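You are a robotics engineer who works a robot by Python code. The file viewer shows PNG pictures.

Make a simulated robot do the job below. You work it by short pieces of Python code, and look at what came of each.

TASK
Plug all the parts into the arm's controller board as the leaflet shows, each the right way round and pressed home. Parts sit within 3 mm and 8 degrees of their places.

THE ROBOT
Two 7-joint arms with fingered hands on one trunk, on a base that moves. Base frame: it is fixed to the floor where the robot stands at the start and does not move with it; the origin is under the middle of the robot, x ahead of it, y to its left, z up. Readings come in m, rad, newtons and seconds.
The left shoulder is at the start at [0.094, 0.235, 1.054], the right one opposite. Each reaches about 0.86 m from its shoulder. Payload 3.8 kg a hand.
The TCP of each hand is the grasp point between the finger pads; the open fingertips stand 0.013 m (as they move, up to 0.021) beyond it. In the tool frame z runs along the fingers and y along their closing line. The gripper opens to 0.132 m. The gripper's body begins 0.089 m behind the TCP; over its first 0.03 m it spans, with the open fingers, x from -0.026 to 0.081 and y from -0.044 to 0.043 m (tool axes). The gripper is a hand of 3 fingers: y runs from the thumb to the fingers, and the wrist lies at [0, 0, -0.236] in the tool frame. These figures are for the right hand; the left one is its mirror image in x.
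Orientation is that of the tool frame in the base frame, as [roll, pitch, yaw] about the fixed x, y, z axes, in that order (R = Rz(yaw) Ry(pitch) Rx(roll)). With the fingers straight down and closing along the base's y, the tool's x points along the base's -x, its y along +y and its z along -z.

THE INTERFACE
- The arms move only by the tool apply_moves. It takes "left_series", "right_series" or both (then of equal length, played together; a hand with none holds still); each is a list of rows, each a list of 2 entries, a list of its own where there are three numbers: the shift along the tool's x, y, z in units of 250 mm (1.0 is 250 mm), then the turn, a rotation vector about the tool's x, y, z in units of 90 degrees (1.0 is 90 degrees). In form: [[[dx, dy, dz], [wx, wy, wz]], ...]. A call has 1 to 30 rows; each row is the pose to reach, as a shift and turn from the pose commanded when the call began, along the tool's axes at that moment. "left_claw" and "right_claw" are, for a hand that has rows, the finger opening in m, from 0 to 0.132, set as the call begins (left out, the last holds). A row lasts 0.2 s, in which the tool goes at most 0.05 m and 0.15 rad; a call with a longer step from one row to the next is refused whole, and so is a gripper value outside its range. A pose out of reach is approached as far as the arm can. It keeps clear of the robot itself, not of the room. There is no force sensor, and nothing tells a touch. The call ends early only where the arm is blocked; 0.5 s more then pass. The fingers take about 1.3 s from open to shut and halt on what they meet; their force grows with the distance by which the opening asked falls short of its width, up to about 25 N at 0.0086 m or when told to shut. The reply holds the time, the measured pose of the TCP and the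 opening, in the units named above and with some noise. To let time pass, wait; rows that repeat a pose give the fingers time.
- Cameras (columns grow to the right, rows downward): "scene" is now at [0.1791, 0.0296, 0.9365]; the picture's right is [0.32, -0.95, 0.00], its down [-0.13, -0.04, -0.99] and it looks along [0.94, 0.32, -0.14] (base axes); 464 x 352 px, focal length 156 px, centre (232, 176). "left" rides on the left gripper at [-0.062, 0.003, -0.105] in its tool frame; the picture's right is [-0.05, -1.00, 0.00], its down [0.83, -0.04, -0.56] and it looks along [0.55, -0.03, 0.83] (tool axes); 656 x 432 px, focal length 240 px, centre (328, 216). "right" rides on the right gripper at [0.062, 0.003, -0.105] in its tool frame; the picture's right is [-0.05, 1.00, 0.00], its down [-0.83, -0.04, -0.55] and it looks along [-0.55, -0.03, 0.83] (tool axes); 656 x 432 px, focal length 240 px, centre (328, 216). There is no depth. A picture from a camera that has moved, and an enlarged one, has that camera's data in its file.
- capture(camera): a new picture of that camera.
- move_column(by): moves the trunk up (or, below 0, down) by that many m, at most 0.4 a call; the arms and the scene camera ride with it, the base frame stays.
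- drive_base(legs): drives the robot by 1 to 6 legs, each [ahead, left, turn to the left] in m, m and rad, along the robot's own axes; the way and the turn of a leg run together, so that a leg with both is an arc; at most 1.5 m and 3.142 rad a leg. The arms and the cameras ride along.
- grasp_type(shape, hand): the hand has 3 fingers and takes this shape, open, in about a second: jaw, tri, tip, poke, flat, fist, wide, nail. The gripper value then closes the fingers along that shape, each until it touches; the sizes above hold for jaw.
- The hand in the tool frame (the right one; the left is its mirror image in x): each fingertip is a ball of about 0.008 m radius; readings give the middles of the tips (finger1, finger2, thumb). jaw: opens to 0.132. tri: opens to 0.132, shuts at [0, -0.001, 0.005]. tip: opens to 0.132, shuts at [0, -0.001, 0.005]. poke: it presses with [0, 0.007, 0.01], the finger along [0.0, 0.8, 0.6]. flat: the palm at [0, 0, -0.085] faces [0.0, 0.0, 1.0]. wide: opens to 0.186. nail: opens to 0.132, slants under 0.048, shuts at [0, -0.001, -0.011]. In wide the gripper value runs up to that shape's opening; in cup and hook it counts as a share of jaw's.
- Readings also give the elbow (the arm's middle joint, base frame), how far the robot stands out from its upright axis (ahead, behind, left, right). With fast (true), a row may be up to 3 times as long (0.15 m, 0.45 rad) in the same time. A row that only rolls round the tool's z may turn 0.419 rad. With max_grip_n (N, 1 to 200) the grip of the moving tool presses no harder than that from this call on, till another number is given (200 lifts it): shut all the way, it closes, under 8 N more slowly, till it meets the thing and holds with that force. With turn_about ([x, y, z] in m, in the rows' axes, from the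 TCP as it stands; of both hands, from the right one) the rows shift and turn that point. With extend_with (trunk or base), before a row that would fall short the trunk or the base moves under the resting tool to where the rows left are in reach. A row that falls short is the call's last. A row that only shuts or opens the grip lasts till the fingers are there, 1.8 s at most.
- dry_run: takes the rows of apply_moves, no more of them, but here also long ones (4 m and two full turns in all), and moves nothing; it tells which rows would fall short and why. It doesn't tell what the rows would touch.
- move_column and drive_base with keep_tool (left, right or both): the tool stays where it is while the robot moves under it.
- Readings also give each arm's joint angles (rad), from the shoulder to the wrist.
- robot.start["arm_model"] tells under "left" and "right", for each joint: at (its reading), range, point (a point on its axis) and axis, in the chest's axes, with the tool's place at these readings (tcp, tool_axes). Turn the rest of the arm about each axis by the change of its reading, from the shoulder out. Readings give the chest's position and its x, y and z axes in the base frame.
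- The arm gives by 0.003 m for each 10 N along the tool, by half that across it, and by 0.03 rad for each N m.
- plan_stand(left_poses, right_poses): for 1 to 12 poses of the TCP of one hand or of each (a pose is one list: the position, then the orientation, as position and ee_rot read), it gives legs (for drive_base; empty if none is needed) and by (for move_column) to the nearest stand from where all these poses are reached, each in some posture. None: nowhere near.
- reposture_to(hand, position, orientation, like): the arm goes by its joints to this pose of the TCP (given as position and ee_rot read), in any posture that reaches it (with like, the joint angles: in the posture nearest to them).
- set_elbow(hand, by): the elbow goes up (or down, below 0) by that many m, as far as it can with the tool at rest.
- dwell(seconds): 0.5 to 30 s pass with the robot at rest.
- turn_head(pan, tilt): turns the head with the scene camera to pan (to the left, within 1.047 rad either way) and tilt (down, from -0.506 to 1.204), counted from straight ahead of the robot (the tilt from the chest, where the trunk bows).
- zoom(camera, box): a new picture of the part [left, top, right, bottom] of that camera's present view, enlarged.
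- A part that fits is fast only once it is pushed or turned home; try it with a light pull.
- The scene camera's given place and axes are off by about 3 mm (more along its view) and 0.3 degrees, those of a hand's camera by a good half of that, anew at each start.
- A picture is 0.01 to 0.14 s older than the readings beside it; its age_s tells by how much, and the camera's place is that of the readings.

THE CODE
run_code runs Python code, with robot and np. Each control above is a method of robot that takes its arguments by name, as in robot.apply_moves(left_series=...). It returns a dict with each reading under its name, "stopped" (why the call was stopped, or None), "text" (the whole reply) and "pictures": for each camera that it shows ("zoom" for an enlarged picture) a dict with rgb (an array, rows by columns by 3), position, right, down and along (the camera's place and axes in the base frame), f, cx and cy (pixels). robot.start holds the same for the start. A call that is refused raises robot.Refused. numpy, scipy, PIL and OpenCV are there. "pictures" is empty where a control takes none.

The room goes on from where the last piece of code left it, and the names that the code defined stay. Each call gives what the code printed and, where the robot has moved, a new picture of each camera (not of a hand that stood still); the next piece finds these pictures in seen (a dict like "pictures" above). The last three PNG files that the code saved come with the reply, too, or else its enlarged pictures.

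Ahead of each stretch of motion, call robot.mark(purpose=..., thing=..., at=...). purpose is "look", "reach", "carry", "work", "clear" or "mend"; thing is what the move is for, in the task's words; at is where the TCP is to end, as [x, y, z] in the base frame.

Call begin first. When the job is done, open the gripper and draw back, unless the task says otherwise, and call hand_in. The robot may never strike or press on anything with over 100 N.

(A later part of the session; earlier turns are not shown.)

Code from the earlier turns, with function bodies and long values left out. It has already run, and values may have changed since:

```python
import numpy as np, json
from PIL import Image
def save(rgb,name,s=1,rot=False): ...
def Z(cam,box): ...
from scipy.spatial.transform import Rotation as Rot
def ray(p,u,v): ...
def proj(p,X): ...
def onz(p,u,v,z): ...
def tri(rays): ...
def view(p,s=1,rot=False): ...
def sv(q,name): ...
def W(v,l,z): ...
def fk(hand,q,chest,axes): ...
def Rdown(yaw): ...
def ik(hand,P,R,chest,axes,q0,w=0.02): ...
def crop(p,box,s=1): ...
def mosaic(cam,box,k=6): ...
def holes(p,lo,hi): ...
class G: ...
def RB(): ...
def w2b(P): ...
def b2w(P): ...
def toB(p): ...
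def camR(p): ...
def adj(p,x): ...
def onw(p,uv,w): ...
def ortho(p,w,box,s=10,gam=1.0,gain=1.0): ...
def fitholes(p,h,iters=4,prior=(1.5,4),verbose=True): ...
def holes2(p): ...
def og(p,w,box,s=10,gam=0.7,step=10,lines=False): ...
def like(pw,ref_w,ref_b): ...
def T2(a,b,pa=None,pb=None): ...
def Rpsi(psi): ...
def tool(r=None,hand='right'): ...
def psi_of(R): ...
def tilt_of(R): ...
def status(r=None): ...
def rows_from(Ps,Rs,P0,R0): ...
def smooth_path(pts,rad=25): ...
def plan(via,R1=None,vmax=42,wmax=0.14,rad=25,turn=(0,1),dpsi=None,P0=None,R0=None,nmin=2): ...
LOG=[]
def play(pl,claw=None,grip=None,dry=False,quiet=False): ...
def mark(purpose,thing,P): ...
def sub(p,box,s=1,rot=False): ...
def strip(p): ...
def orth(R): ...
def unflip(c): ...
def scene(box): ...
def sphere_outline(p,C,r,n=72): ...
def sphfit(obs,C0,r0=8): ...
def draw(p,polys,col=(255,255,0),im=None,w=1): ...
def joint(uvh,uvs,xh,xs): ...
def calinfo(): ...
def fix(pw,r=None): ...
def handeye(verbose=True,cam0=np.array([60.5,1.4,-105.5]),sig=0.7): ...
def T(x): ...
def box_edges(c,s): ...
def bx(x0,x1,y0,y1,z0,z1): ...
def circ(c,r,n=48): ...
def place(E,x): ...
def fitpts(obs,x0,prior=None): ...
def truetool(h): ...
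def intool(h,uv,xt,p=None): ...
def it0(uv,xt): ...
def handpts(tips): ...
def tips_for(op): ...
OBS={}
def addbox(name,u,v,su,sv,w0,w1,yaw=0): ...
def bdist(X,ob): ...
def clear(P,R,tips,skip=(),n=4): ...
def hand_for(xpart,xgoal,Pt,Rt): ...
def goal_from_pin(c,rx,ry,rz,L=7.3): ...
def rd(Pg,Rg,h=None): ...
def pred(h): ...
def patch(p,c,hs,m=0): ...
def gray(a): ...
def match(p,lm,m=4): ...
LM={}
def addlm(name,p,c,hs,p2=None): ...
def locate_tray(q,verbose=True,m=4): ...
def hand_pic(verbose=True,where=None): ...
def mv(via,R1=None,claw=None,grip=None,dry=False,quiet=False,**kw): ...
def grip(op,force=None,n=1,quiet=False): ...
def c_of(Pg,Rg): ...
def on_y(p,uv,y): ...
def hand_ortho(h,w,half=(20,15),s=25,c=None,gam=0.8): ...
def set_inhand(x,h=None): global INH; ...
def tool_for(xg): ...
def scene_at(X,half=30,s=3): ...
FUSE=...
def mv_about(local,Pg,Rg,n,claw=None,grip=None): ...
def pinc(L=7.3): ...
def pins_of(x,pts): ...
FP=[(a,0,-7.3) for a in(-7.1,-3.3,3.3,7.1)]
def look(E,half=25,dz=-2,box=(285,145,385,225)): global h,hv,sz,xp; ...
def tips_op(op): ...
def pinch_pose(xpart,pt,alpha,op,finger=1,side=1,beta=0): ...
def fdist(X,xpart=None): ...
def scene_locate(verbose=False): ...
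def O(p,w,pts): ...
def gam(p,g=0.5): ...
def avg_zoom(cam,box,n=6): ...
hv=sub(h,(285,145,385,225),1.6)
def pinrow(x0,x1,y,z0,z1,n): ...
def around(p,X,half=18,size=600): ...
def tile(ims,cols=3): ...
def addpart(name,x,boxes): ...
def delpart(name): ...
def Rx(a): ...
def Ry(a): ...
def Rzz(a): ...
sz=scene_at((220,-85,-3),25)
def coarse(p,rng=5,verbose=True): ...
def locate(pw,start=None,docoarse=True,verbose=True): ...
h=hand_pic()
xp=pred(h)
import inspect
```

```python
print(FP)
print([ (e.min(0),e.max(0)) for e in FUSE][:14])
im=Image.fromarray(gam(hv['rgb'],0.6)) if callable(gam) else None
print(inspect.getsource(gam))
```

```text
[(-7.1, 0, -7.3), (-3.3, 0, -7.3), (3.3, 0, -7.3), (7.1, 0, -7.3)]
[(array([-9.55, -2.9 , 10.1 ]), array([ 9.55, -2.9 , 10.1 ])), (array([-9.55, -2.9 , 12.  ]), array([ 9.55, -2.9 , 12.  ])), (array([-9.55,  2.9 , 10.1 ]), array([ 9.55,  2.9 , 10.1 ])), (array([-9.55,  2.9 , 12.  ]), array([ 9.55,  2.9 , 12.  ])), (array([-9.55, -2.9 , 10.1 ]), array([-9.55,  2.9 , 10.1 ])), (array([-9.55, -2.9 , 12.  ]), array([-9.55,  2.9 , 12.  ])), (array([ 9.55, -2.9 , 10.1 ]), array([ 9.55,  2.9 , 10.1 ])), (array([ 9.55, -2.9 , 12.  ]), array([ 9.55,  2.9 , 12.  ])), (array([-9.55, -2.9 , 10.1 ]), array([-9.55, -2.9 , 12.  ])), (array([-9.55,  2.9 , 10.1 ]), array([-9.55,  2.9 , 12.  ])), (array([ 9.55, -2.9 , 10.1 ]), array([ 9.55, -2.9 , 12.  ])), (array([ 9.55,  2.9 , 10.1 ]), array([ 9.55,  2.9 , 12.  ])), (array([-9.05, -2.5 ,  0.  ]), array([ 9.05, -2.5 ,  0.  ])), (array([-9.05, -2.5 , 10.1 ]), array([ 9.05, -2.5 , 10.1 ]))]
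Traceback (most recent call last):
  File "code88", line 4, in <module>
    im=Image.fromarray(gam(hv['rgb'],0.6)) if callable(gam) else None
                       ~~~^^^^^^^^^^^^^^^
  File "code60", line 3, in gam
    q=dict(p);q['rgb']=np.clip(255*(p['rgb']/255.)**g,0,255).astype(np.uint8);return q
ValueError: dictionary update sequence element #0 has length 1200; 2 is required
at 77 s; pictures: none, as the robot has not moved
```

```python
g=gam(hv,0.6)
obs=[(hv,[(-9.55,2.9,12),(9.55,2.9,12),(9.55,-2.9,12),(-9.55,-2.9,12),(-9.05,2.5,0),(-9.05,-2.5,0)],[(592,432),(951,658),(877,768),(520,545),(528,360),(468,442)])]
x,r=fitpts(obs,[218,27,-7,0,0,0]);print(x.round(2),np.round(r,2))
draw(g,place(FUSE,x)).save('a.png')
print(pins_of(x,FP))
```

```text
[217.65  27.61  -4.47  -2.17   0.34   5.7 ] [ 0.23 -0.12  0.14 -0.07 -0.23 -0.08 -0.25  0.18  0.18 -0.25 -0.07  0.35]
[[210.57  26.63 -11.72]
 [214.36  27.   -11.74]
 [220.92  27.66 -11.78]
 [224.7   28.04 -11.8 ]]
at 77 s; pictures: a.png
```

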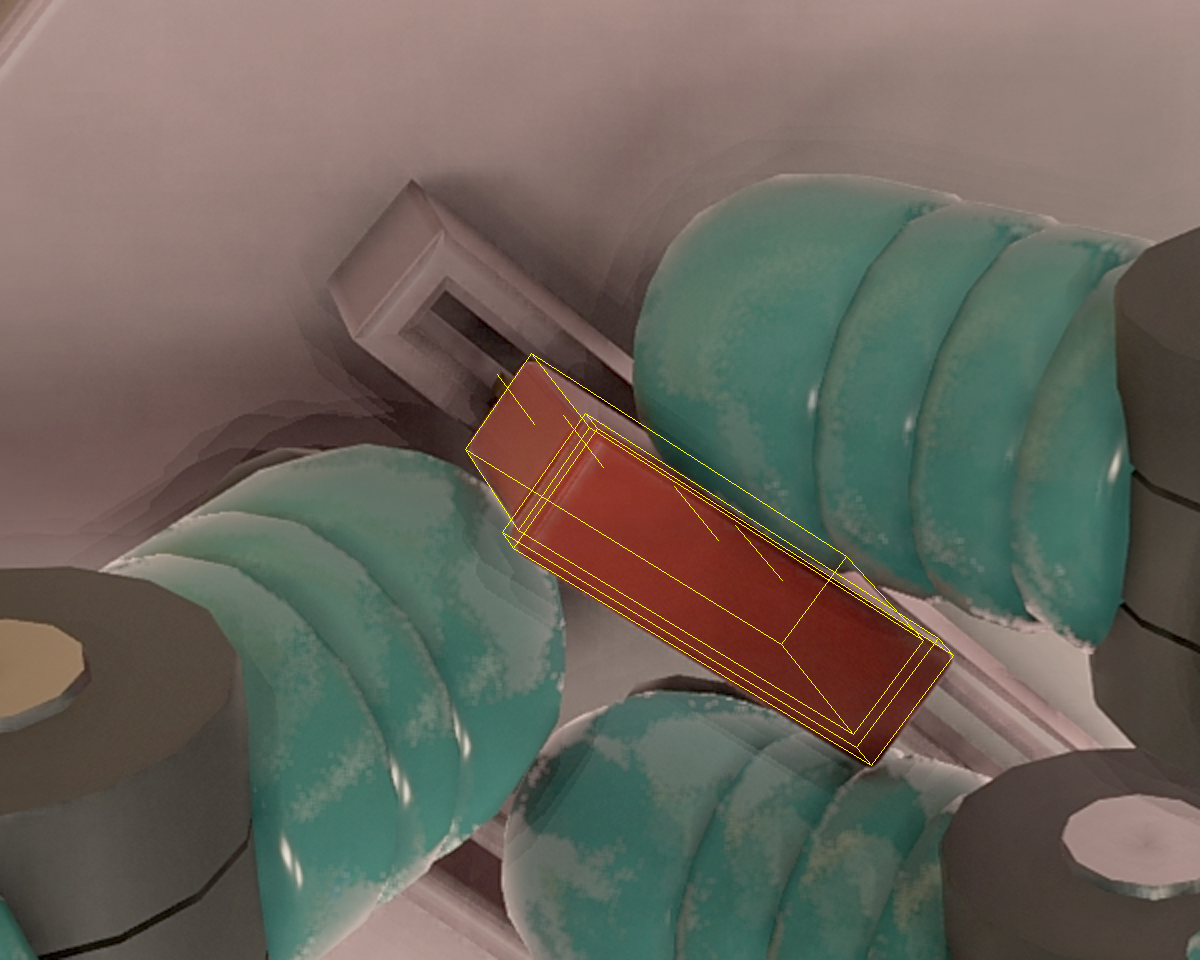

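```python
mv([G.cmd[0]+[2,0.6,-0.5]],claw=13)
look(FUSE,half=25)
```

```text
t 77.6 P [215.97  22.03   5.02] psi 44.46 tilt [ 4.94 11.32] open 13.0 stopped None q [ 1.84  1.32 -1.17  2.2   1.46 -1.59  2.1 ]
tray fix 9 adj [ 0.26 -1.23 -1.59 -0.89  0.23  0.2 ] res {'h2': 0.63} rms 0.15
true tool [216.21  20.71   3.44] psi 44.48 tilt [ 4.93 11.27] true-cmd [-0.3  -1.02  1.43]
pred [217.08  27.35  -4.66  -0.28  -3.46   0.28] tips [[11.5, 14.6, 5.5], [-12.4, 15.0, 5.2], [0.8, -15.1, 4.6]]
at 78 s; pictures: scene, right, a.png, b.png
```

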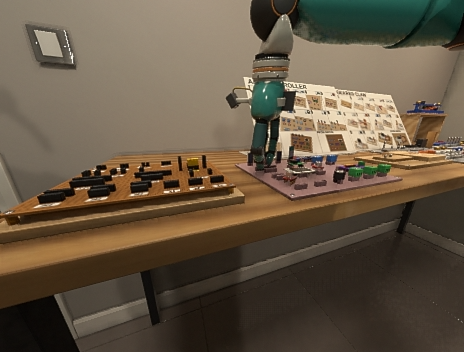

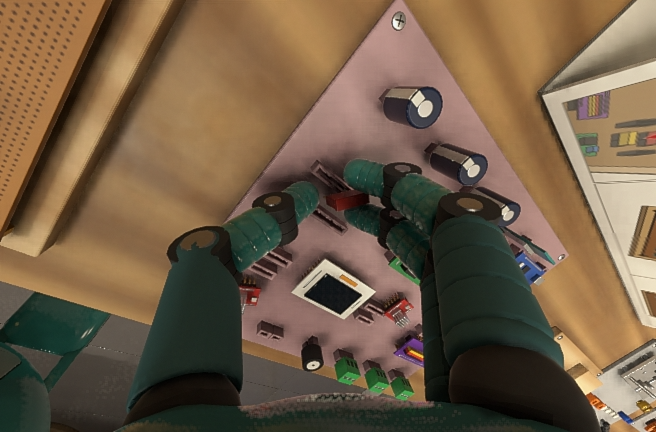

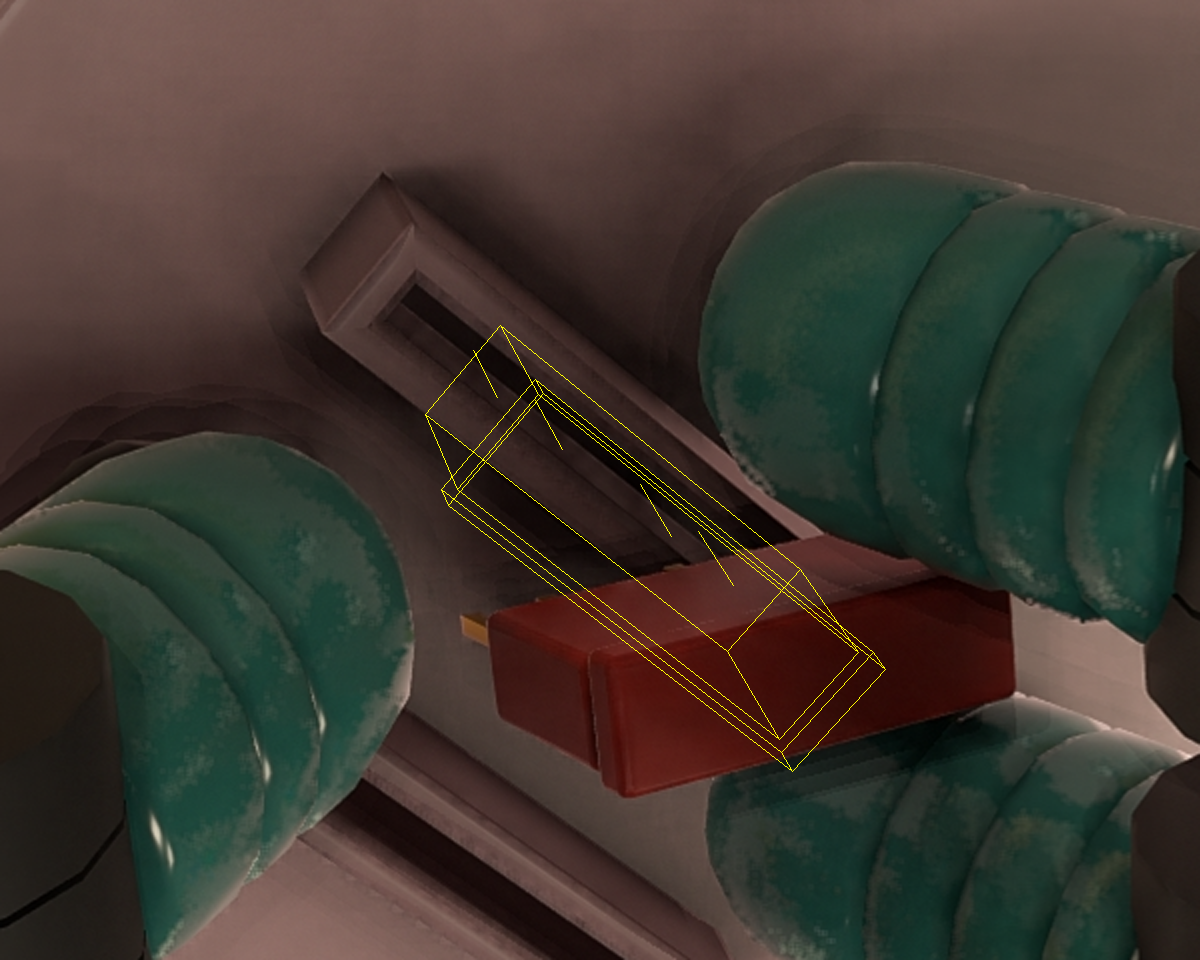

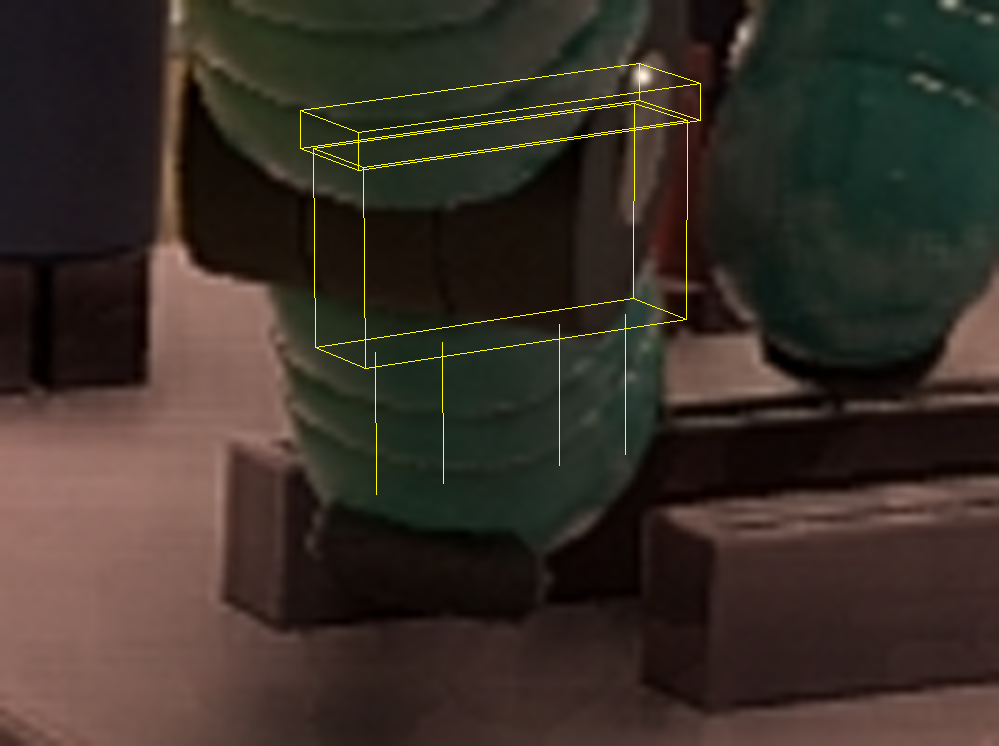

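```python
hv2=sub(h,(315,175,385,225),1200/70/6)
g=gam(hv2,0.55);sv(g,'a.png')
sz2=scene_at([224,24,-3],20);sv(gam(sz2,0.55),'b.png')
```

```text
at 78 s; pictures: a.png, b.png
```

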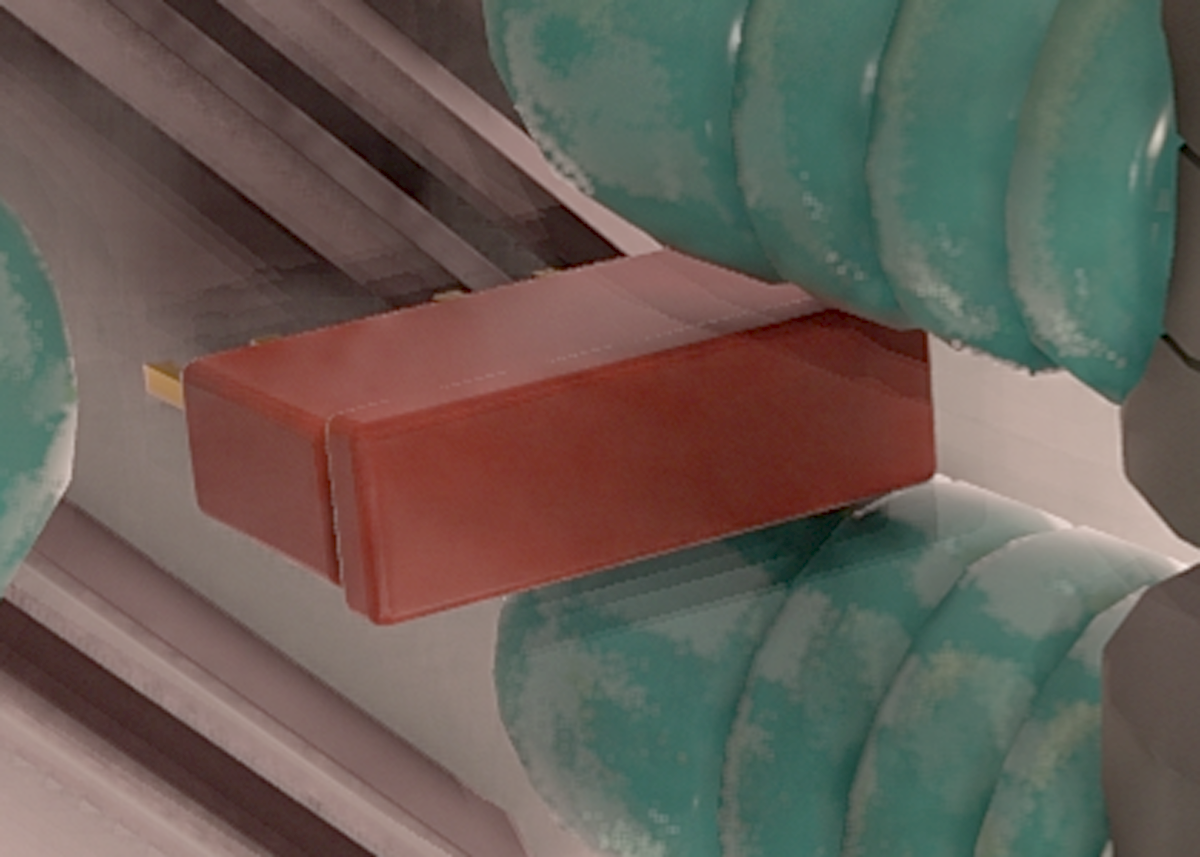

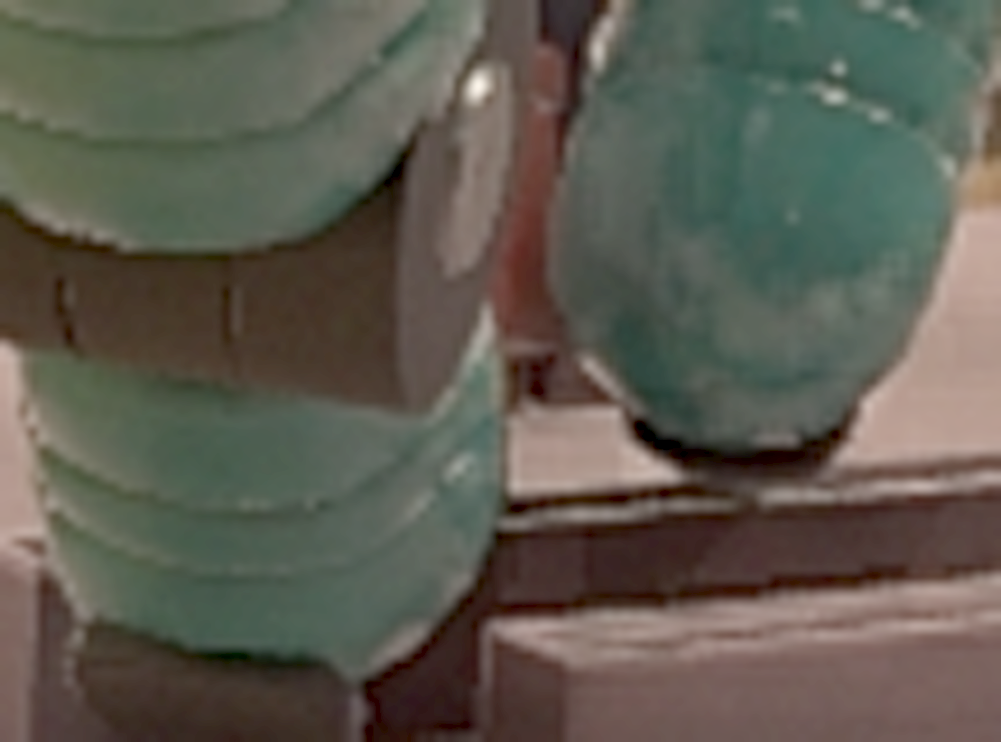

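```python
obs=[(hv2,[(-9.55,2.9,12),(9.55,2.9,12),(9.55,-2.9,12),(-9.55,-2.9,12),(-9.55,-2.9,10.1),(-9.55,2.9,10.1),(-9.05,2.5,0),(-9.05,-2.5,0),(-7.1,0,-7.3)],
   [(358,424),(928,292),(938,479),(380,630),(347,606),(329,417),(183,362),(198,511),(146,380)])]
x,r=fitpts(obs,[222,24,-3,0,0,55]);print(x.round(2),np.round(r,2))
draw(g,place(FUSE,x)).save('a.png');draw(gam(sz2,0.55),place(FUSE,x)).save('b.png')
print(pins_of(x,FP))
Pt,Rt=truetool(h)
t,Rp=T(x)
tips=np.array(G.r['right_fingertips'])*1000
for tp in tips: print('tip in fuse frame',(Rp.T@(Pt+Rt@tp-t)).round(1),(Pt+Rt@tp).round(1))
print('fuse in tool',(Rt.T@(t-Pt)).round(2),(Rt.T@Rp).round(2))
```

```text
[222.3   24.75  -2.34 -10.38  16.32  42.61] [ 0.06  0.09  0.01 -0.04 -0.04  0.02 -0.04 -0.1  -0.02  0.12 -0.04 -0.09  0.03 -0.13  0.09  0.16 -0.04 -0.03]
[[216.69  17.8   -7.24]
 [219.38  20.27  -8.31]
 [224.04  24.56 -10.16]
 [226.72  27.03 -11.23]]
tip in fuse frame [ 6.1 12.2  8.5] [218.7  39.9   1.9]
tip in fuse frame [  8.  -11.    3.2] [236.   23.4   0.4]
tip in fuse frame [-19.8   3.2  -7.1] [205.5  11.8  -4. ]
fuse in tool [-1.95  5.87  6.96] [[-0.07  0.97  0.24]
 [ 0.88 -0.05  0.47]
 [ 0.46  0.24 -0.85]]
at 78 s; pictures: a.png, b.png
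```

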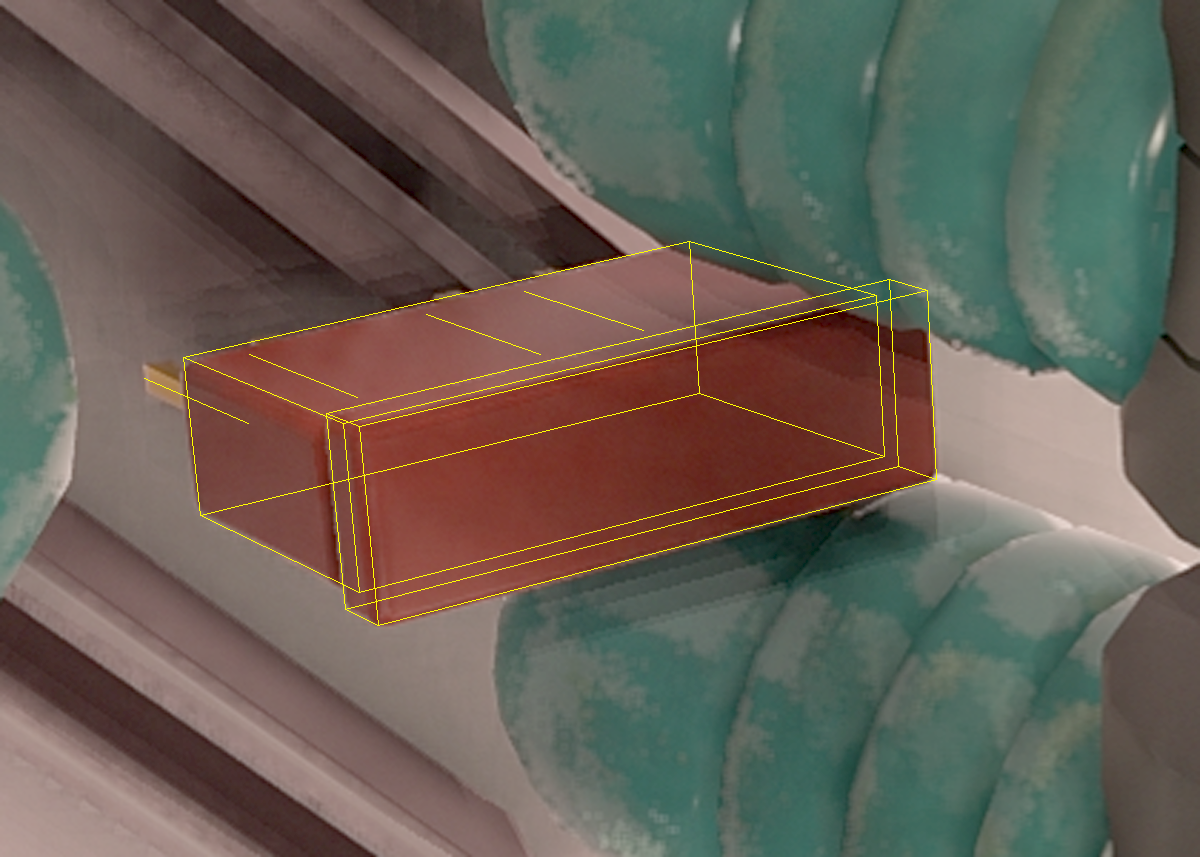

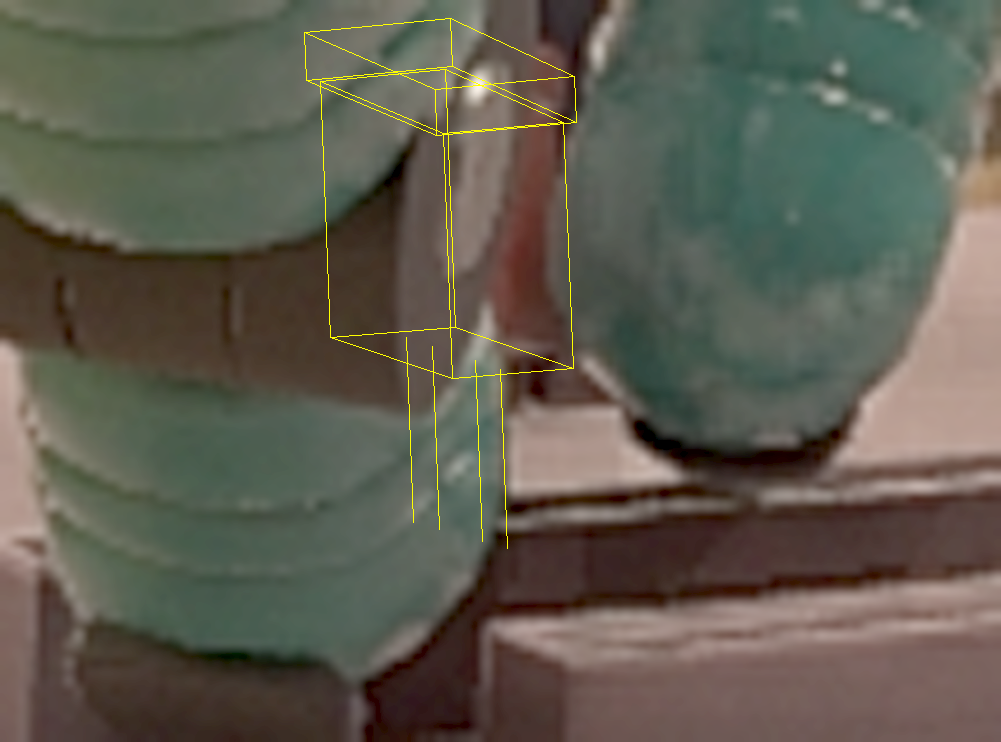

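```python
og(h,-9.6,(198,2,240,36),26,0.55,lines=True,step=5).save('a.png')
xw=x.copy()
d=(h['position']-x[:3]);d/=np.linalg.norm(d);print('ray',d.round(2))
xw[:3]+=d*0.7/d[2]
print(xw.round(2));print(pins_of(xw,FP))
print(OBS['h1'],OBS['h2'])
set_inhand(xw)
print(robot.start['arm_model']['right'])
```

```text
ray [-0.44  0.15  0.88]
[221.95  24.86  -1.64 -10.38  16.32  42.61]
[[216.34  17.92  -6.54]
 [219.03  20.39  -7.61]
 [223.69  24.67  -9.46]
 [226.37  27.14 -10.53]]
(array([230.  ,  27.5 , -13.85]), array([26.25,  2.9 ,  4.25]), 0) (array([230.  ,   7.3 , -13.85]), array([14.3 ,  2.9 ,  4.25]), 0)
in hand [-1.56  5.85  6.27]
{'at': [2.57506, 0.96342, -1.03236, 1.70641, 2.25566, -2.0101, -0.0007], 'range': [[-1.15192, 2.96706], [-0.40143, 2.56563], [-2.56563, 2.56563], [0.03491, 2.51327], [-2.86234, 2.86234], [-2.00713, 2.00713], [-3.00197, 3.00197]], 'point': [[0.02, -0.1739, 0.0], [0.031, -0.2318, 0.0359], [0.0719, -0.2697, 0.115], [0.1629, -0.3327, 0.3138], [0.1552, -0.2546, 0.3754], [0.1138, -0.0716, 0.4511], [0.1405, -0.0715, 0.403]], 'axis': [[0.0, -0.9553, 0.2955], [0.8437, -0.1586, -0.5128], [0.4229, -0.3919, 0.8171], [-0.8939, -0.3285, 0.3051], [-0.2046, 0.9045, 0.3743], [0.8744, -0.003, 0.4852], [0.4852, 0.0015, -0.8744]], 'slides': [False, False, False, False, False, False, False], 'tcp': [0.2285, -0.0713, 0.2444], 'tool_axes': [[-0.8744, 0.0022, -0.4852], [0.0012, 1.0, 0.0024], [0.4852, 0.0015, -0.8744]]}
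at 78 s; pictures: a.png
```

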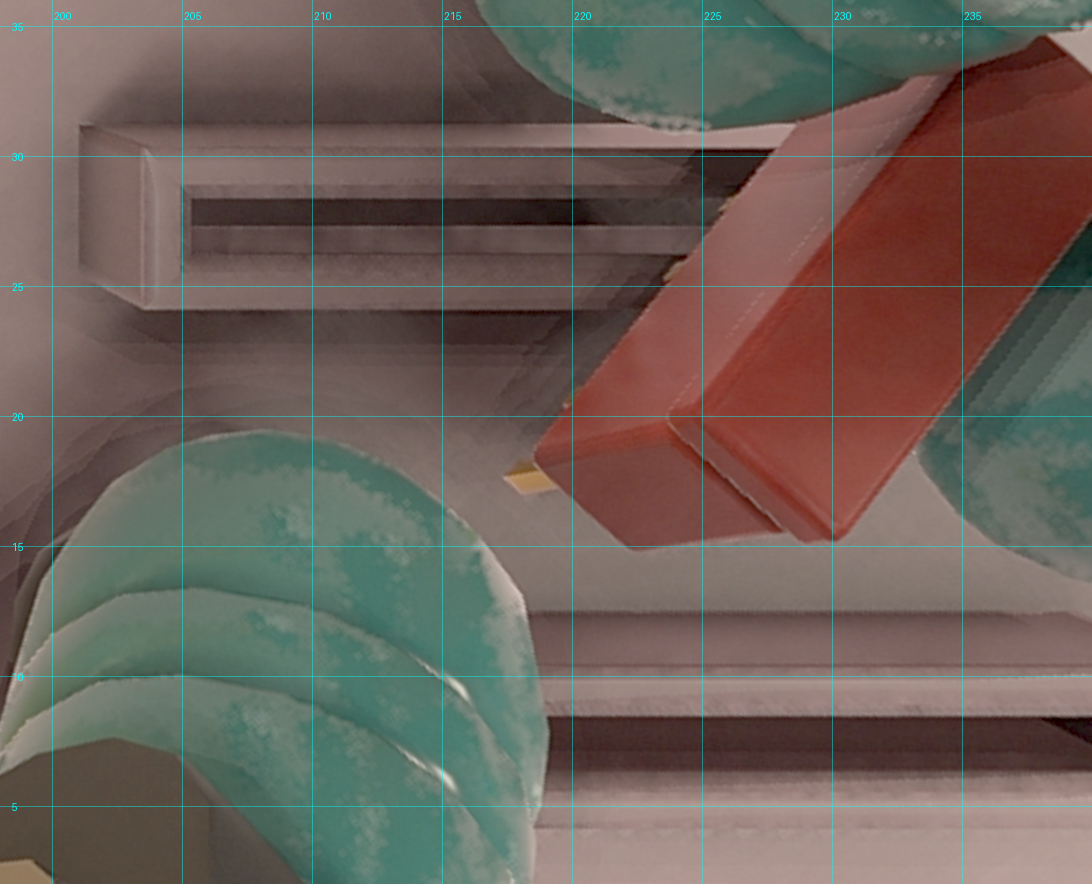

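```python
OBS['h1']=(np.array([230.,27.2,-13.85]),np.array([26.5,3.1,4.25]),0)
OBS['h2']=(np.array([230.,7.3,-13.85]),np.array([14.3,3.1,4.25]),0)
p4=np.array(FP[3],float)
c4=pins_of(xw,[FP[3]])[0]
def fuse_at(c,rx,ry,rz):
    Rg=Rot.from_euler('xyz',[rx,ry,rz],degrees=True).as_matrix();return np.r_[np.array(c)-Rg@p4,rx,ry,rz]
tips13=np.array([[11.5,14.5,5.0],[-11.5,14.5,5.0],[0,-15,4.2]])
n=8;Ps=[];Rs=[]
for t in np.arange(1,n+1)/n:
    e=t*t*(3-2*t);e2=min(1,e*1.8)
    xg=fuse_at(c4+np.array([0,0.5,-0.2])*e2,-10.4+3.4*e,16.3+8.5*e2,42.6*(1-e))
    Pg,Rg=tool_for(xg);Pc,Rc=c_of(Pg,Rg);Ps.append(Pc);Rs.append(Rc)
    print(Pg.round(1),round(psi_of(Rg),1),tilt_of(Rg).round(1),clear(Pg,Rg,tips13,n=3))
pl=(np.array(Ps),Rs,G.cmd[0],G.cmd[1])
play(pl,dry=True)
print(pins_of(xg,FP))
```

```text
[216.1  21.2   3.6] 42.6 [ 4.7 10.8] [(2.1, 'h1', 'f2'), (3.2, 'h2', 'th'), (6.0, 'tray', 'th')]
[216.1  22.3   3.9] 37.6 [4.1 9.6] [(1.9, 'h1', 'f2'), (4.9, 'h2', 'th'), (6.8, 'tray', 'th')]
[216.2  24.    4.3] 30.5 [2.9 8.3] [(1.7, 'h1', 'f2'), (7.2, 'h2', 'f2'), (7.8, 'tray', 'th')]
[216.5  25.7   4.8] 22.3 [1.2 7.4] [(1.1, 'h1', 'th'), (6.2, 'h2', 'f2'), (9.0, 'tray', 'th')]
[216.6  27.1   4.9] 14.2 [1.3 7.5] [(0.9, 'h1', 'th'), (5.3, 'h2', 'f2'), (9.3, 'tray', 'th')]
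[216.6  28.2   4.9] 7.2 [2.1 7.8] [(1.0, 'h1', 'th'), (4.6, 'h2', 'f2'), (9.3, 'tray', 'th')]
[216.7  28.9   4.9] 2.1 [2.8 7.9] [(1.0, 'h1', 'th'), (4.1, 'h2', 'f2'), (9.3, 'tray', 'f2')]
[216.8  29.2   4.9] 0.3 [3.  7.9] [(1.0, 'h1', 'th'), (4.0, 'h2', 'f2'), (9.3, 'tray', 'f2')]
8 rows: every row is in reach
right fingertips at the last pose, as now bent (base frame): [[0.677, 0.188, 0.846], [0.654, 0.193, 0.843], [0.67, 0.22, 0.844]]
[[213.48  27.64  -4.77]
 [216.93  27.64  -6.37]
 [222.92  27.64  -9.14]
 [226.37  27.64 -10.73]]
at 78 s; pictures: scene
```

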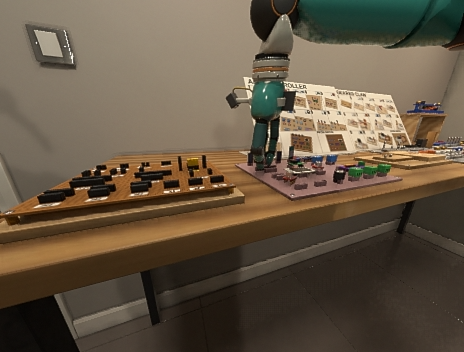

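```python
mark('mend','red fuse',Ps[-1])
play(pl);G.cmd=(Ps[-1],Rs[-1]);LOG[-1]['cmd']=G.cmd
look(FUSE,half=25,box=(300,160,390,230))
```

```text
t 79.7 P [217.26  30.98   4.02] psi 359.98 tilt [3.46 7.95] open 13.5 stopped None q [ 1.84  1.31 -1.16  2.11  1.52 -1.59  2.8 ]
tray fix 7 adj [-0.03 -1.16  0.18 -0.86  1.21  2.59] res {} rms 0.03
true tool [217.22  29.73   4.22] psi 0.13 tilt [3.37 7.91] true-cmd [ 0.14 -0.47  0.72]
pred [223.44  29.07  -1.84  -7.01  24.48  -0.12] tips [[12.2, 13.5, 5.1], [-11.9, 14.7, 5.4], [0.8, -15.1, 4.6]]
at 80 s; pictures: scene, right, a.png, b.png
```

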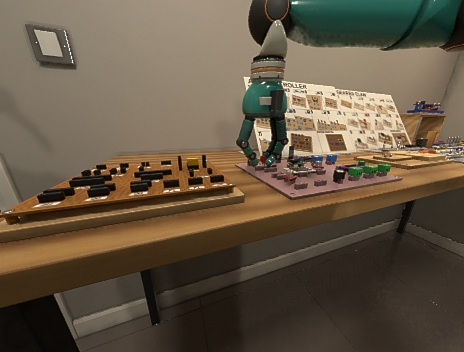

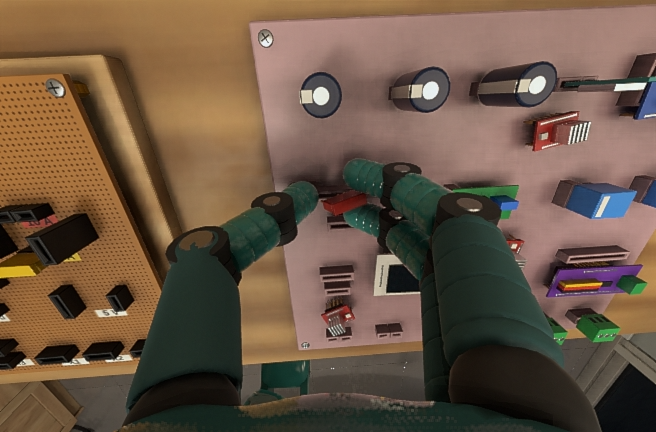

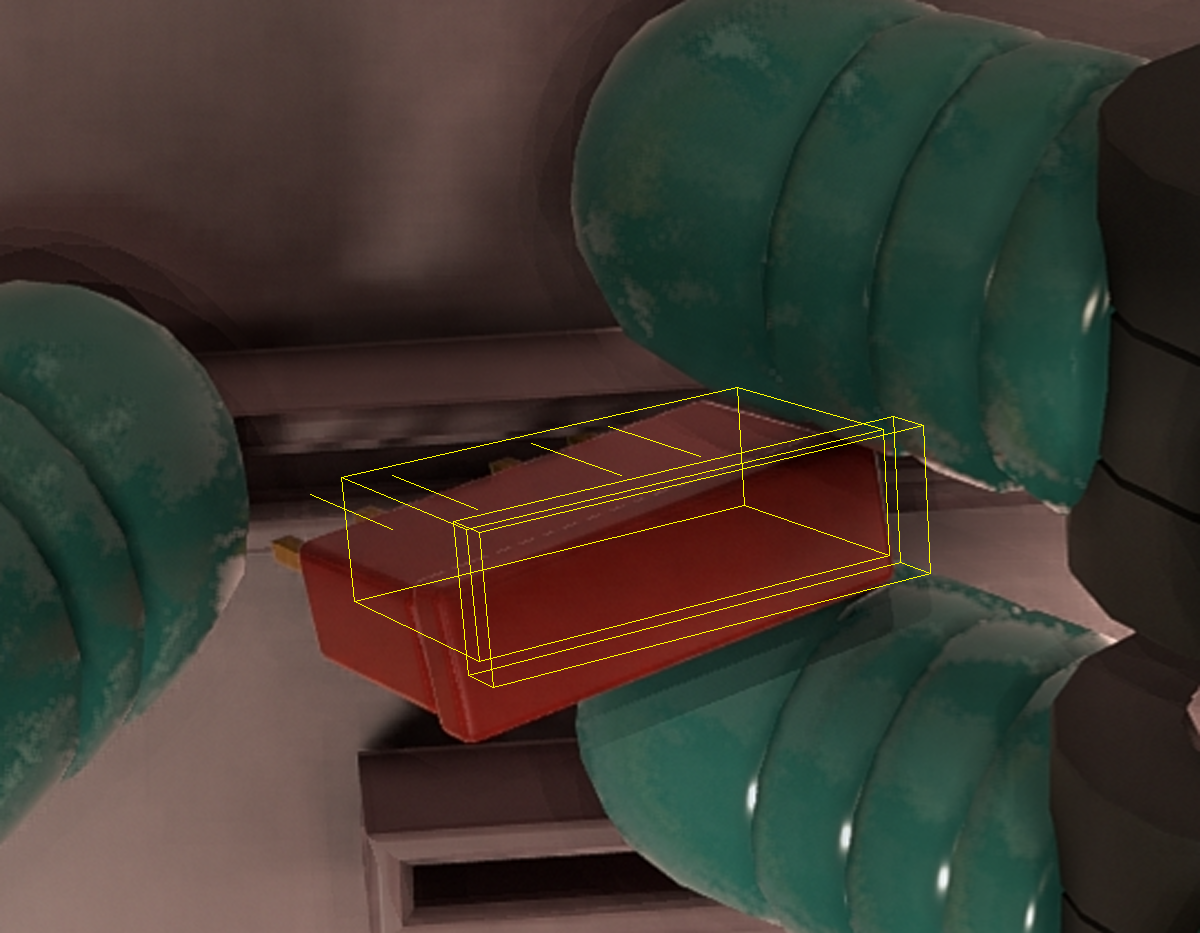

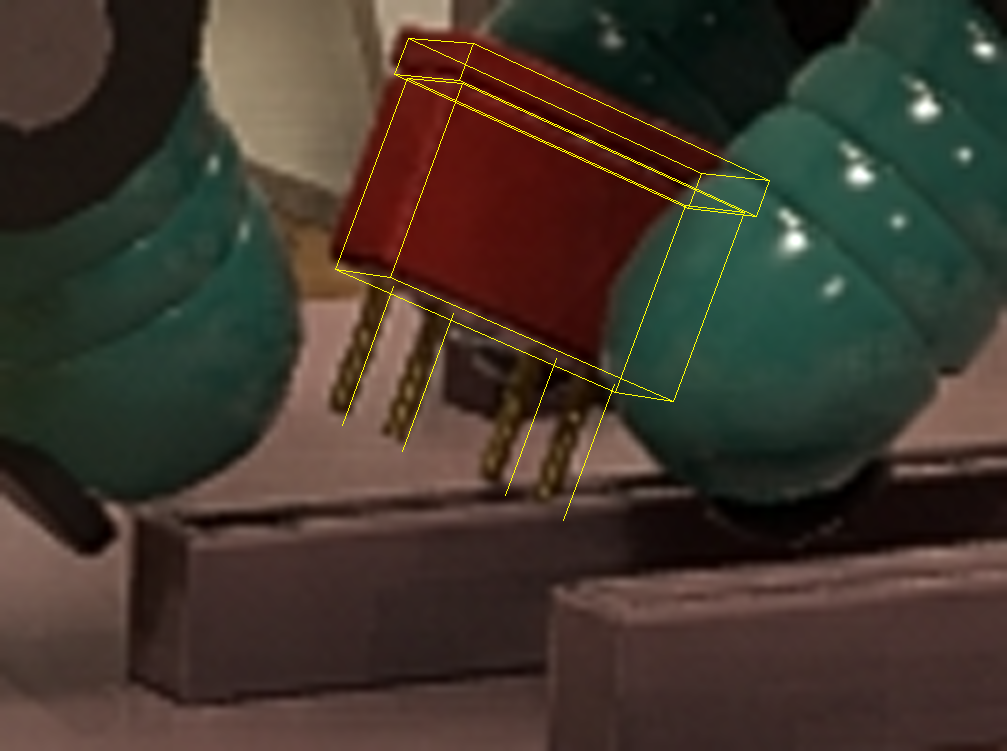

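```python
obs=[(hv,[(-9.55,2.9,12),(9.55,2.9,12),(9.55,-2.9,12),(-9.55,-2.9,12),(-9.55,-2.9,10.1),(-9.55,2.9,10.1),(-9.05,2.5,0),(-9.05,-2.5,0),(9.05,2.5,0),(-7.1,0,-7.3)],
   [(443,594),(877,443),(895,578),(468,746),(440,725),(412,584),(299,545),(320,660),(703,400),(274,549)]),
   (sz,FP+[(-9.55,2.9,12),(-9.05,2.5,0)],[(340,411),(393,436),(490,481),(545,499),(406,27),(331,255)])]
x,r=fitpts(obs,xp);print(x.round(2),np.round(r,2))
draw(gam(hv,0.6),place(FUSE,x)).save('a.png');draw(gam(sz,0.6),place(FUSE,x)).save('b.png')
print(pins_of(x,FP))
Pt,Rt=truetool(h)
t,Rp=T(x)
for tp in tips13: print('tip in fuse frame',(Rp.T@(Pt+Rt@tp-t)).round(1),(Pt+Rt@tp).round(1))
print('fuse in tool',(Rt.T@(t-Pt)).round(2),(Rt.T@Rp).round(2))
```

```text
[221.95  28.01  -0.76  -5.56  25.29   5.75] [-0.19  0.03  0.15 -0.21  0.25  0.19 -0.02  0.03  0.09  0.33  0.01  0.01  0.17 -0.22  0.35 -0.   -0.24  0.19  0.23  0.04 -0.16  0.06 -0.    0.08 -0.05  0.01
 -0.08  0.35 -0.37 -0.28 -0.17 -0.03]
[[212.54  26.35  -4.29]
 [215.96  26.7   -5.91]
 [221.9   27.3   -8.73]
 [225.32  27.64 -10.36]]
tip in fuse frame [ 9.1 12.   8.3] [231.9  41.8   1.7]
tip in fuse frame [  8.6 -10.2   2.3] [232.1  19.1  -1.4]
tip in fuse frame [-17.3   5.   -7.8] [202.5  30.3  -0.8]
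fuse in tool [-2.44  4.42  4.96] [[ 0.02  0.97  0.26]
 [ 0.87 -0.14  0.47]
 [ 0.49  0.21 -0.85]]
at 80 s; pictures: a.png, b.png
```

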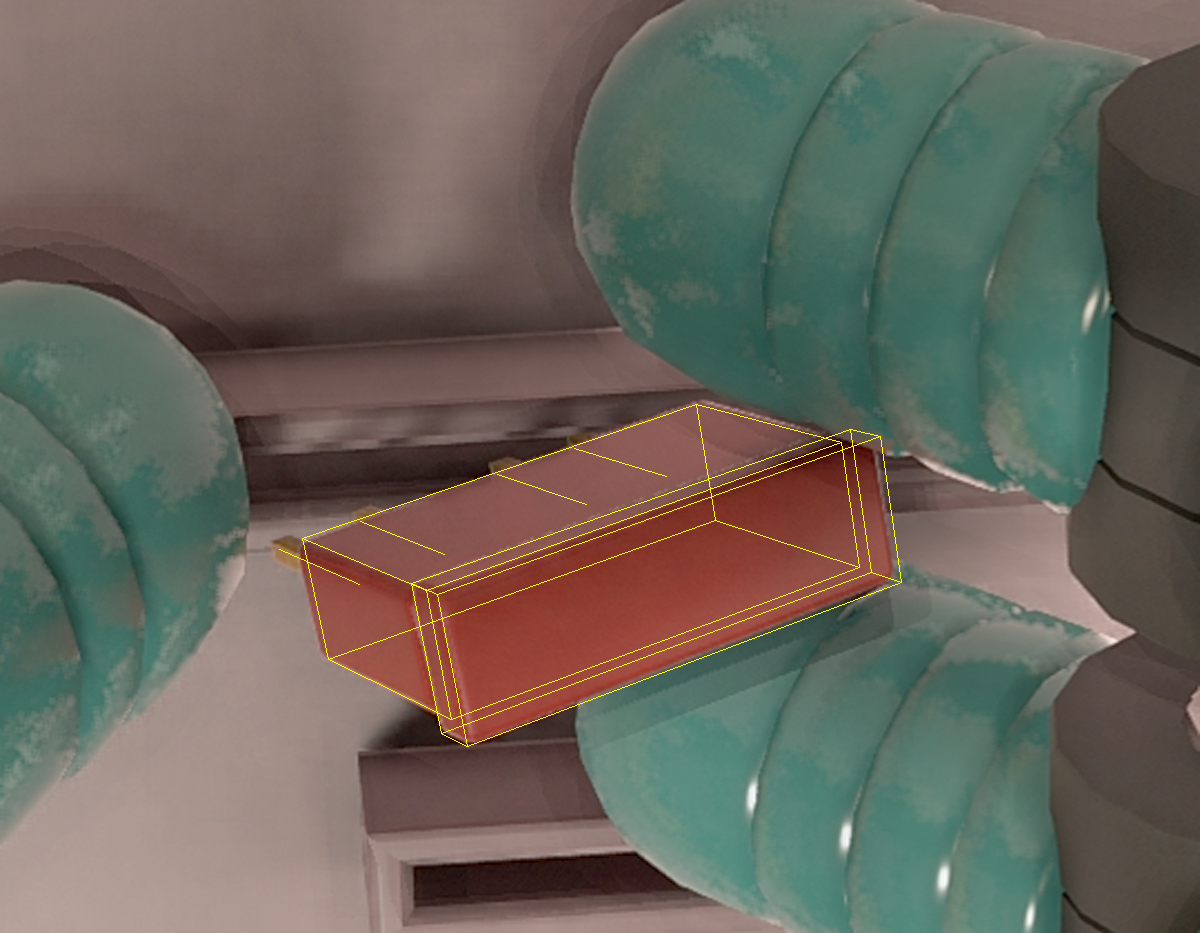

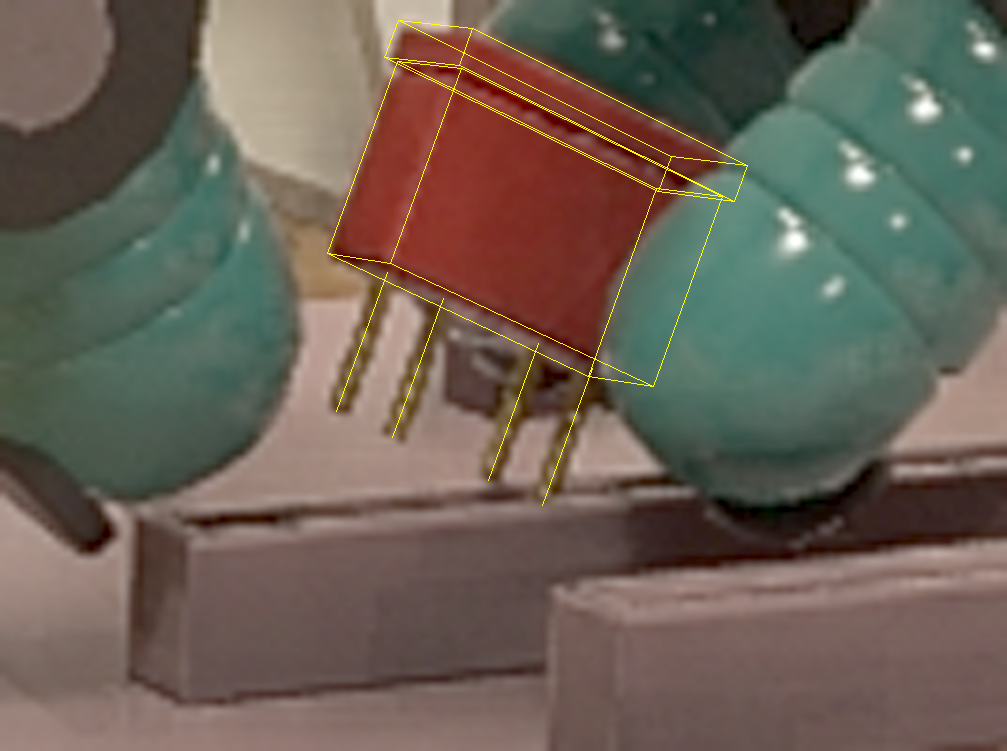

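```python
set_inhand(x)
c4=pins_of(x,[FP[3]])[0]
keys=[(c4+[-1.8,-0.35,-0.3],-5.0,26.5,3.0),(c4+[-4.2,-0.35,-1.4],-4.0,28,0.5),(c4+[-5.3,-0.4,-2.8],-2.5,28.5,0),(c4+[-5.5,-0.8,-3.3],1,28.5,0),(c4+[-5.5,-1.9,-3.3],4,28.5,0),(c4+[-5.5,-2.4,-3.3],5,28.5,0)]
Ps=[];Rs=[]
for c,rx,ry,rz in keys:
    xg=fuse_at(c,rx,ry,rz);Pg,Rg=tool_for(xg);Pc,Rc=c_of(Pg,Rg);Ps.append(Pc);Rs.append(Rc)
    print(Pg.round(1),round(psi_of(Rg),1),tilt_of(Rg).round(1),'fork',(Pg+Rg@[0,14.5,5]).round(1),clear(Pg,Rg,tips13,n=3),pins_of(xg,FP)[[0,2,3]].tolist())
pl=(np.array(Ps),Rs,G.cmd[0],G.cmd[1])
print(robot.dry_run(right_series=rows_from(*pl))['text'])
Image.new('RGB',(8,8)).save('a.png')
```

```text
in hand [-2.44  4.42  4.96]
[215.9  29.7   4.1] 357.1 [2.6 8.2] fork [230.6  29.7  -0.3] [(0.6, 'h1', 'th'), (3.0, 'h2', 'f2'), (8.2, 'tray', 'f2')] [[210.83, 26.62, -4.32], [220.12, 27.11, -8.96], [223.52, 27.29, -10.66]]
[214.   29.9   3.2] 354.1 [1.5 8.9] fork [228.5  29.2  -1.5] [(0.8, 'h1', 'f2'), (1.7, 'h2', 'f2'), (6.7, 'tray', 'f2')] [[208.58, 27.18, -5.09], [217.76, 27.26, -9.98], [221.12, 27.29, -11.76]]
[213.1  29.6   2. ] 352.9 [ 1.2 10.2] fork [227.6  28.7  -3. ] [(0.0, 'h1', 'f2'), (0.4, 'h2', 'f2'), (5.1, 'tray', 'f2')] [[207.54, 27.24, -6.38], [216.68, 27.24, -11.35], [220.02, 27.24, -13.16]]
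[212.9  28.6   1.6] 351.3 [ 1.5 13.1] fork [227.4  27.5  -3.4] [(-1.0, 'h2', 'f2'), (0.4, 'h1', 'th'), (4.0, 'tray', 'f2')] [[207.34, 26.84, -6.88], [216.48, 26.84, -11.85], [219.82, 26.84, -13.66]]
[213.   27.    1.6] 349.9 [ 1.9 15.6] fork [227.4  25.8  -3.4] [(-2.6, 'h2', 'f2'), (0.4, 'h1', 'th'), (3.5, 'tray', 'f2')] [[207.34, 25.74, -6.88], [216.48, 25.74, -11.85], [219.82, 25.74, -13.66]]
[213.   26.3   1.7] 349.4 [ 2.  16.5] fork [227.4  25.1  -3.4] [(-3.2, 'h2', 'f2'), (0.4, 'h1', 'th'), (3.4, 'tray', 'f2')] [[207.34, 25.24, -6.88], [216.48, 25.24, -11.85], [219.82, 25.24, -13.66]]
every row is in reach
right fingertips at the last pose, as now bent (base frame): [[0.672, 0.193, 0.845], [0.65, 0.201, 0.838], [0.671, 0.224, 0.843]]
at 80 s; pictures: scene, a.png
```

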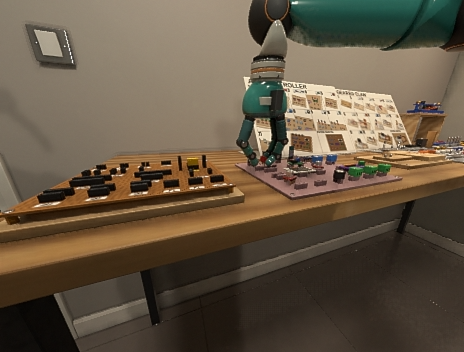

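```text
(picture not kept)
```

```python
keys=[(c4+[-1.8,-0.4,-0.3],-6.0,26.5,3.5),(c4+[-4.2,-0.45,-1.4],-6.5,28,1.5),(c4+[-5.3,-0.5,-2.7],-7,28.5,1.0)]
Ps=[];Rs=[];TT=[]
for c,rx,ry,rz in keys:
    xg=fuse_at(c,rx,ry,rz);TT.append(tool_for(xg));print(pins_of(xg,FP).tolist())
fk=np.array([0,14.5,5.]);Pa,Ra=TT[-1];fa=Pa+Ra@fk
Rb=Ry(-1.2)@Rpsi(357);fb=np.array([fa[0],27.0,fa[2]-0.2])
rv=Rot.from_matrix(Ra.T@Rb).as_rotvec()
for e in (0.35,0.8,1.0):
    R_=Ra@Rot.from_rotvec(rv*e).as_matrix();TT.append((fa+(fb-fa)*e-R_@fk,R_))
for Pg,Rg in TT:
    Pc,Rc=c_of(Pg,Rg);Ps.append(Pc);Rs.append(Rc)
    print(Pg.round(1),round(psi_of(Rg),1),tilt_of(Rg).round(1),'fork',(Pg+Rg@fk).round(1),clear(Pg,Rg,tips13,n=3))
pl=(np.array(Ps),Rs,G.cmd[0],G.cmd[1])
print(robot.dry_run(right_series=rows_from(*pl))['text'])
Image.new('RGB',(8,8)).save('a.png')
```

```text
[[210.84, 26.46, -4.32], [214.23, 26.67, -6.02], [220.13, 27.03, -8.96], [223.52, 27.24, -10.66]]
[[208.59, 26.86, -5.09], [211.94, 26.95, -6.88], [217.77, 27.1, -9.98], [221.12, 27.19, -11.76]]
[[207.54, 26.92, -6.28], [210.88, 26.98, -8.1], [216.68, 27.08, -11.25], [220.02, 27.14, -13.06]]
[215.8  29.7   4.1] 358.1 [2.5 7.3] fork [230.5  29.9  -0.3] [(0.6, 'h1', 'th'), (3.2, 'h2', 'f2'), (8.3, 'tray', 'f2')]
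[213.9  30.1   3.1] 356.3 [1.2 6.8] fork [228.4  29.7  -1.6] [(0.8, 'h1', 'f2'), (2.3, 'h2', 'f2'), (7.1, 'tray', 'f2')]
[212.9  30.2   1.9] 356.1 [0.8 6.3] fork [227.4  29.7  -3. ] [(-0.1, 'h1', 'f2'), (1.5, 'h2', 'f2'), (5.8, 'tray', 'f2')]
[212.9  29.3   1.7] 356.4 [0.9 4.1] fork [227.4  28.8  -3.1] [(0.2, 'h1', 'th'), (1.0, 'h2', 'f2'), (6.2, 'tray', 'f2')]
[212.9  28.2   1.6] 356.8 [1.1 1.3] fork [227.4  27.5  -3.2] [(-0.0, 'h1', 'th'), (0.4, 'h2', 'f2'), (6.5, 'tray', 'th')]
[212.9  27.8   1.5] 357.0 [ 1.2 -0. ] fork [227.4  27.   -3.2] [(-0.1, 'h1', 'th'), (0.2, 'h2', 'f2'), (6.4, 'tray', 'th')]
every row is in reach
right fingertips at the last pose, as now bent (base frame): [[0.675, 0.194, 0.841], [0.651, 0.199, 0.841], [0.669, 0.225, 0.842]]
at 80 s; pictures: scene, a.png
```

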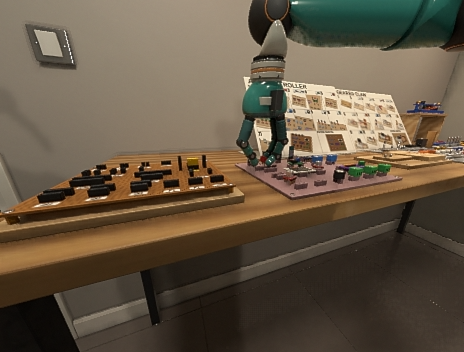

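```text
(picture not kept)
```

```python
Ps=[P+np.array([0,0,0.3]) if i>=2 else P for i,P in enumerate(Ps)]
pl=(np.array(Ps),Rs,G.cmd[0],G.cmd[1])
mark('mend','red fuse',Ps[-1])
play(pl);G.cmd=(Ps[-1],Rs[-1]);LOG[-1]['cmd']=G.cmd
look(FUSE,half=25,box=(290,160,380,230))
```

```text
t 81.4 P [211.85  28.82   2.42] psi 357.04 tilt [ 1.4  -0.24] open 13.5 stopped None q [ 1.83  1.27 -1.16  1.99  1.65 -1.6   2.78]
tray fix 5 adj [ 0.57 -1.6  -0.71  2.21  0.15 -0.78] res {} rms 0.03
true tool [212.36  27.46   1.57] psi 356.99 tilt [ 1.39 -0.12] true-cmd [-0.36 -0.77  0.51]
pred [216.76  24.78  -3.28 -14.31  27.81  -1.65] tips [[12.2, 13.5, 5.1], [-11.9, 14.7, 5.4], [0.8, -15.1, 4.6]]
at 81 s; pictures: scene, right, a.png, b.png
```

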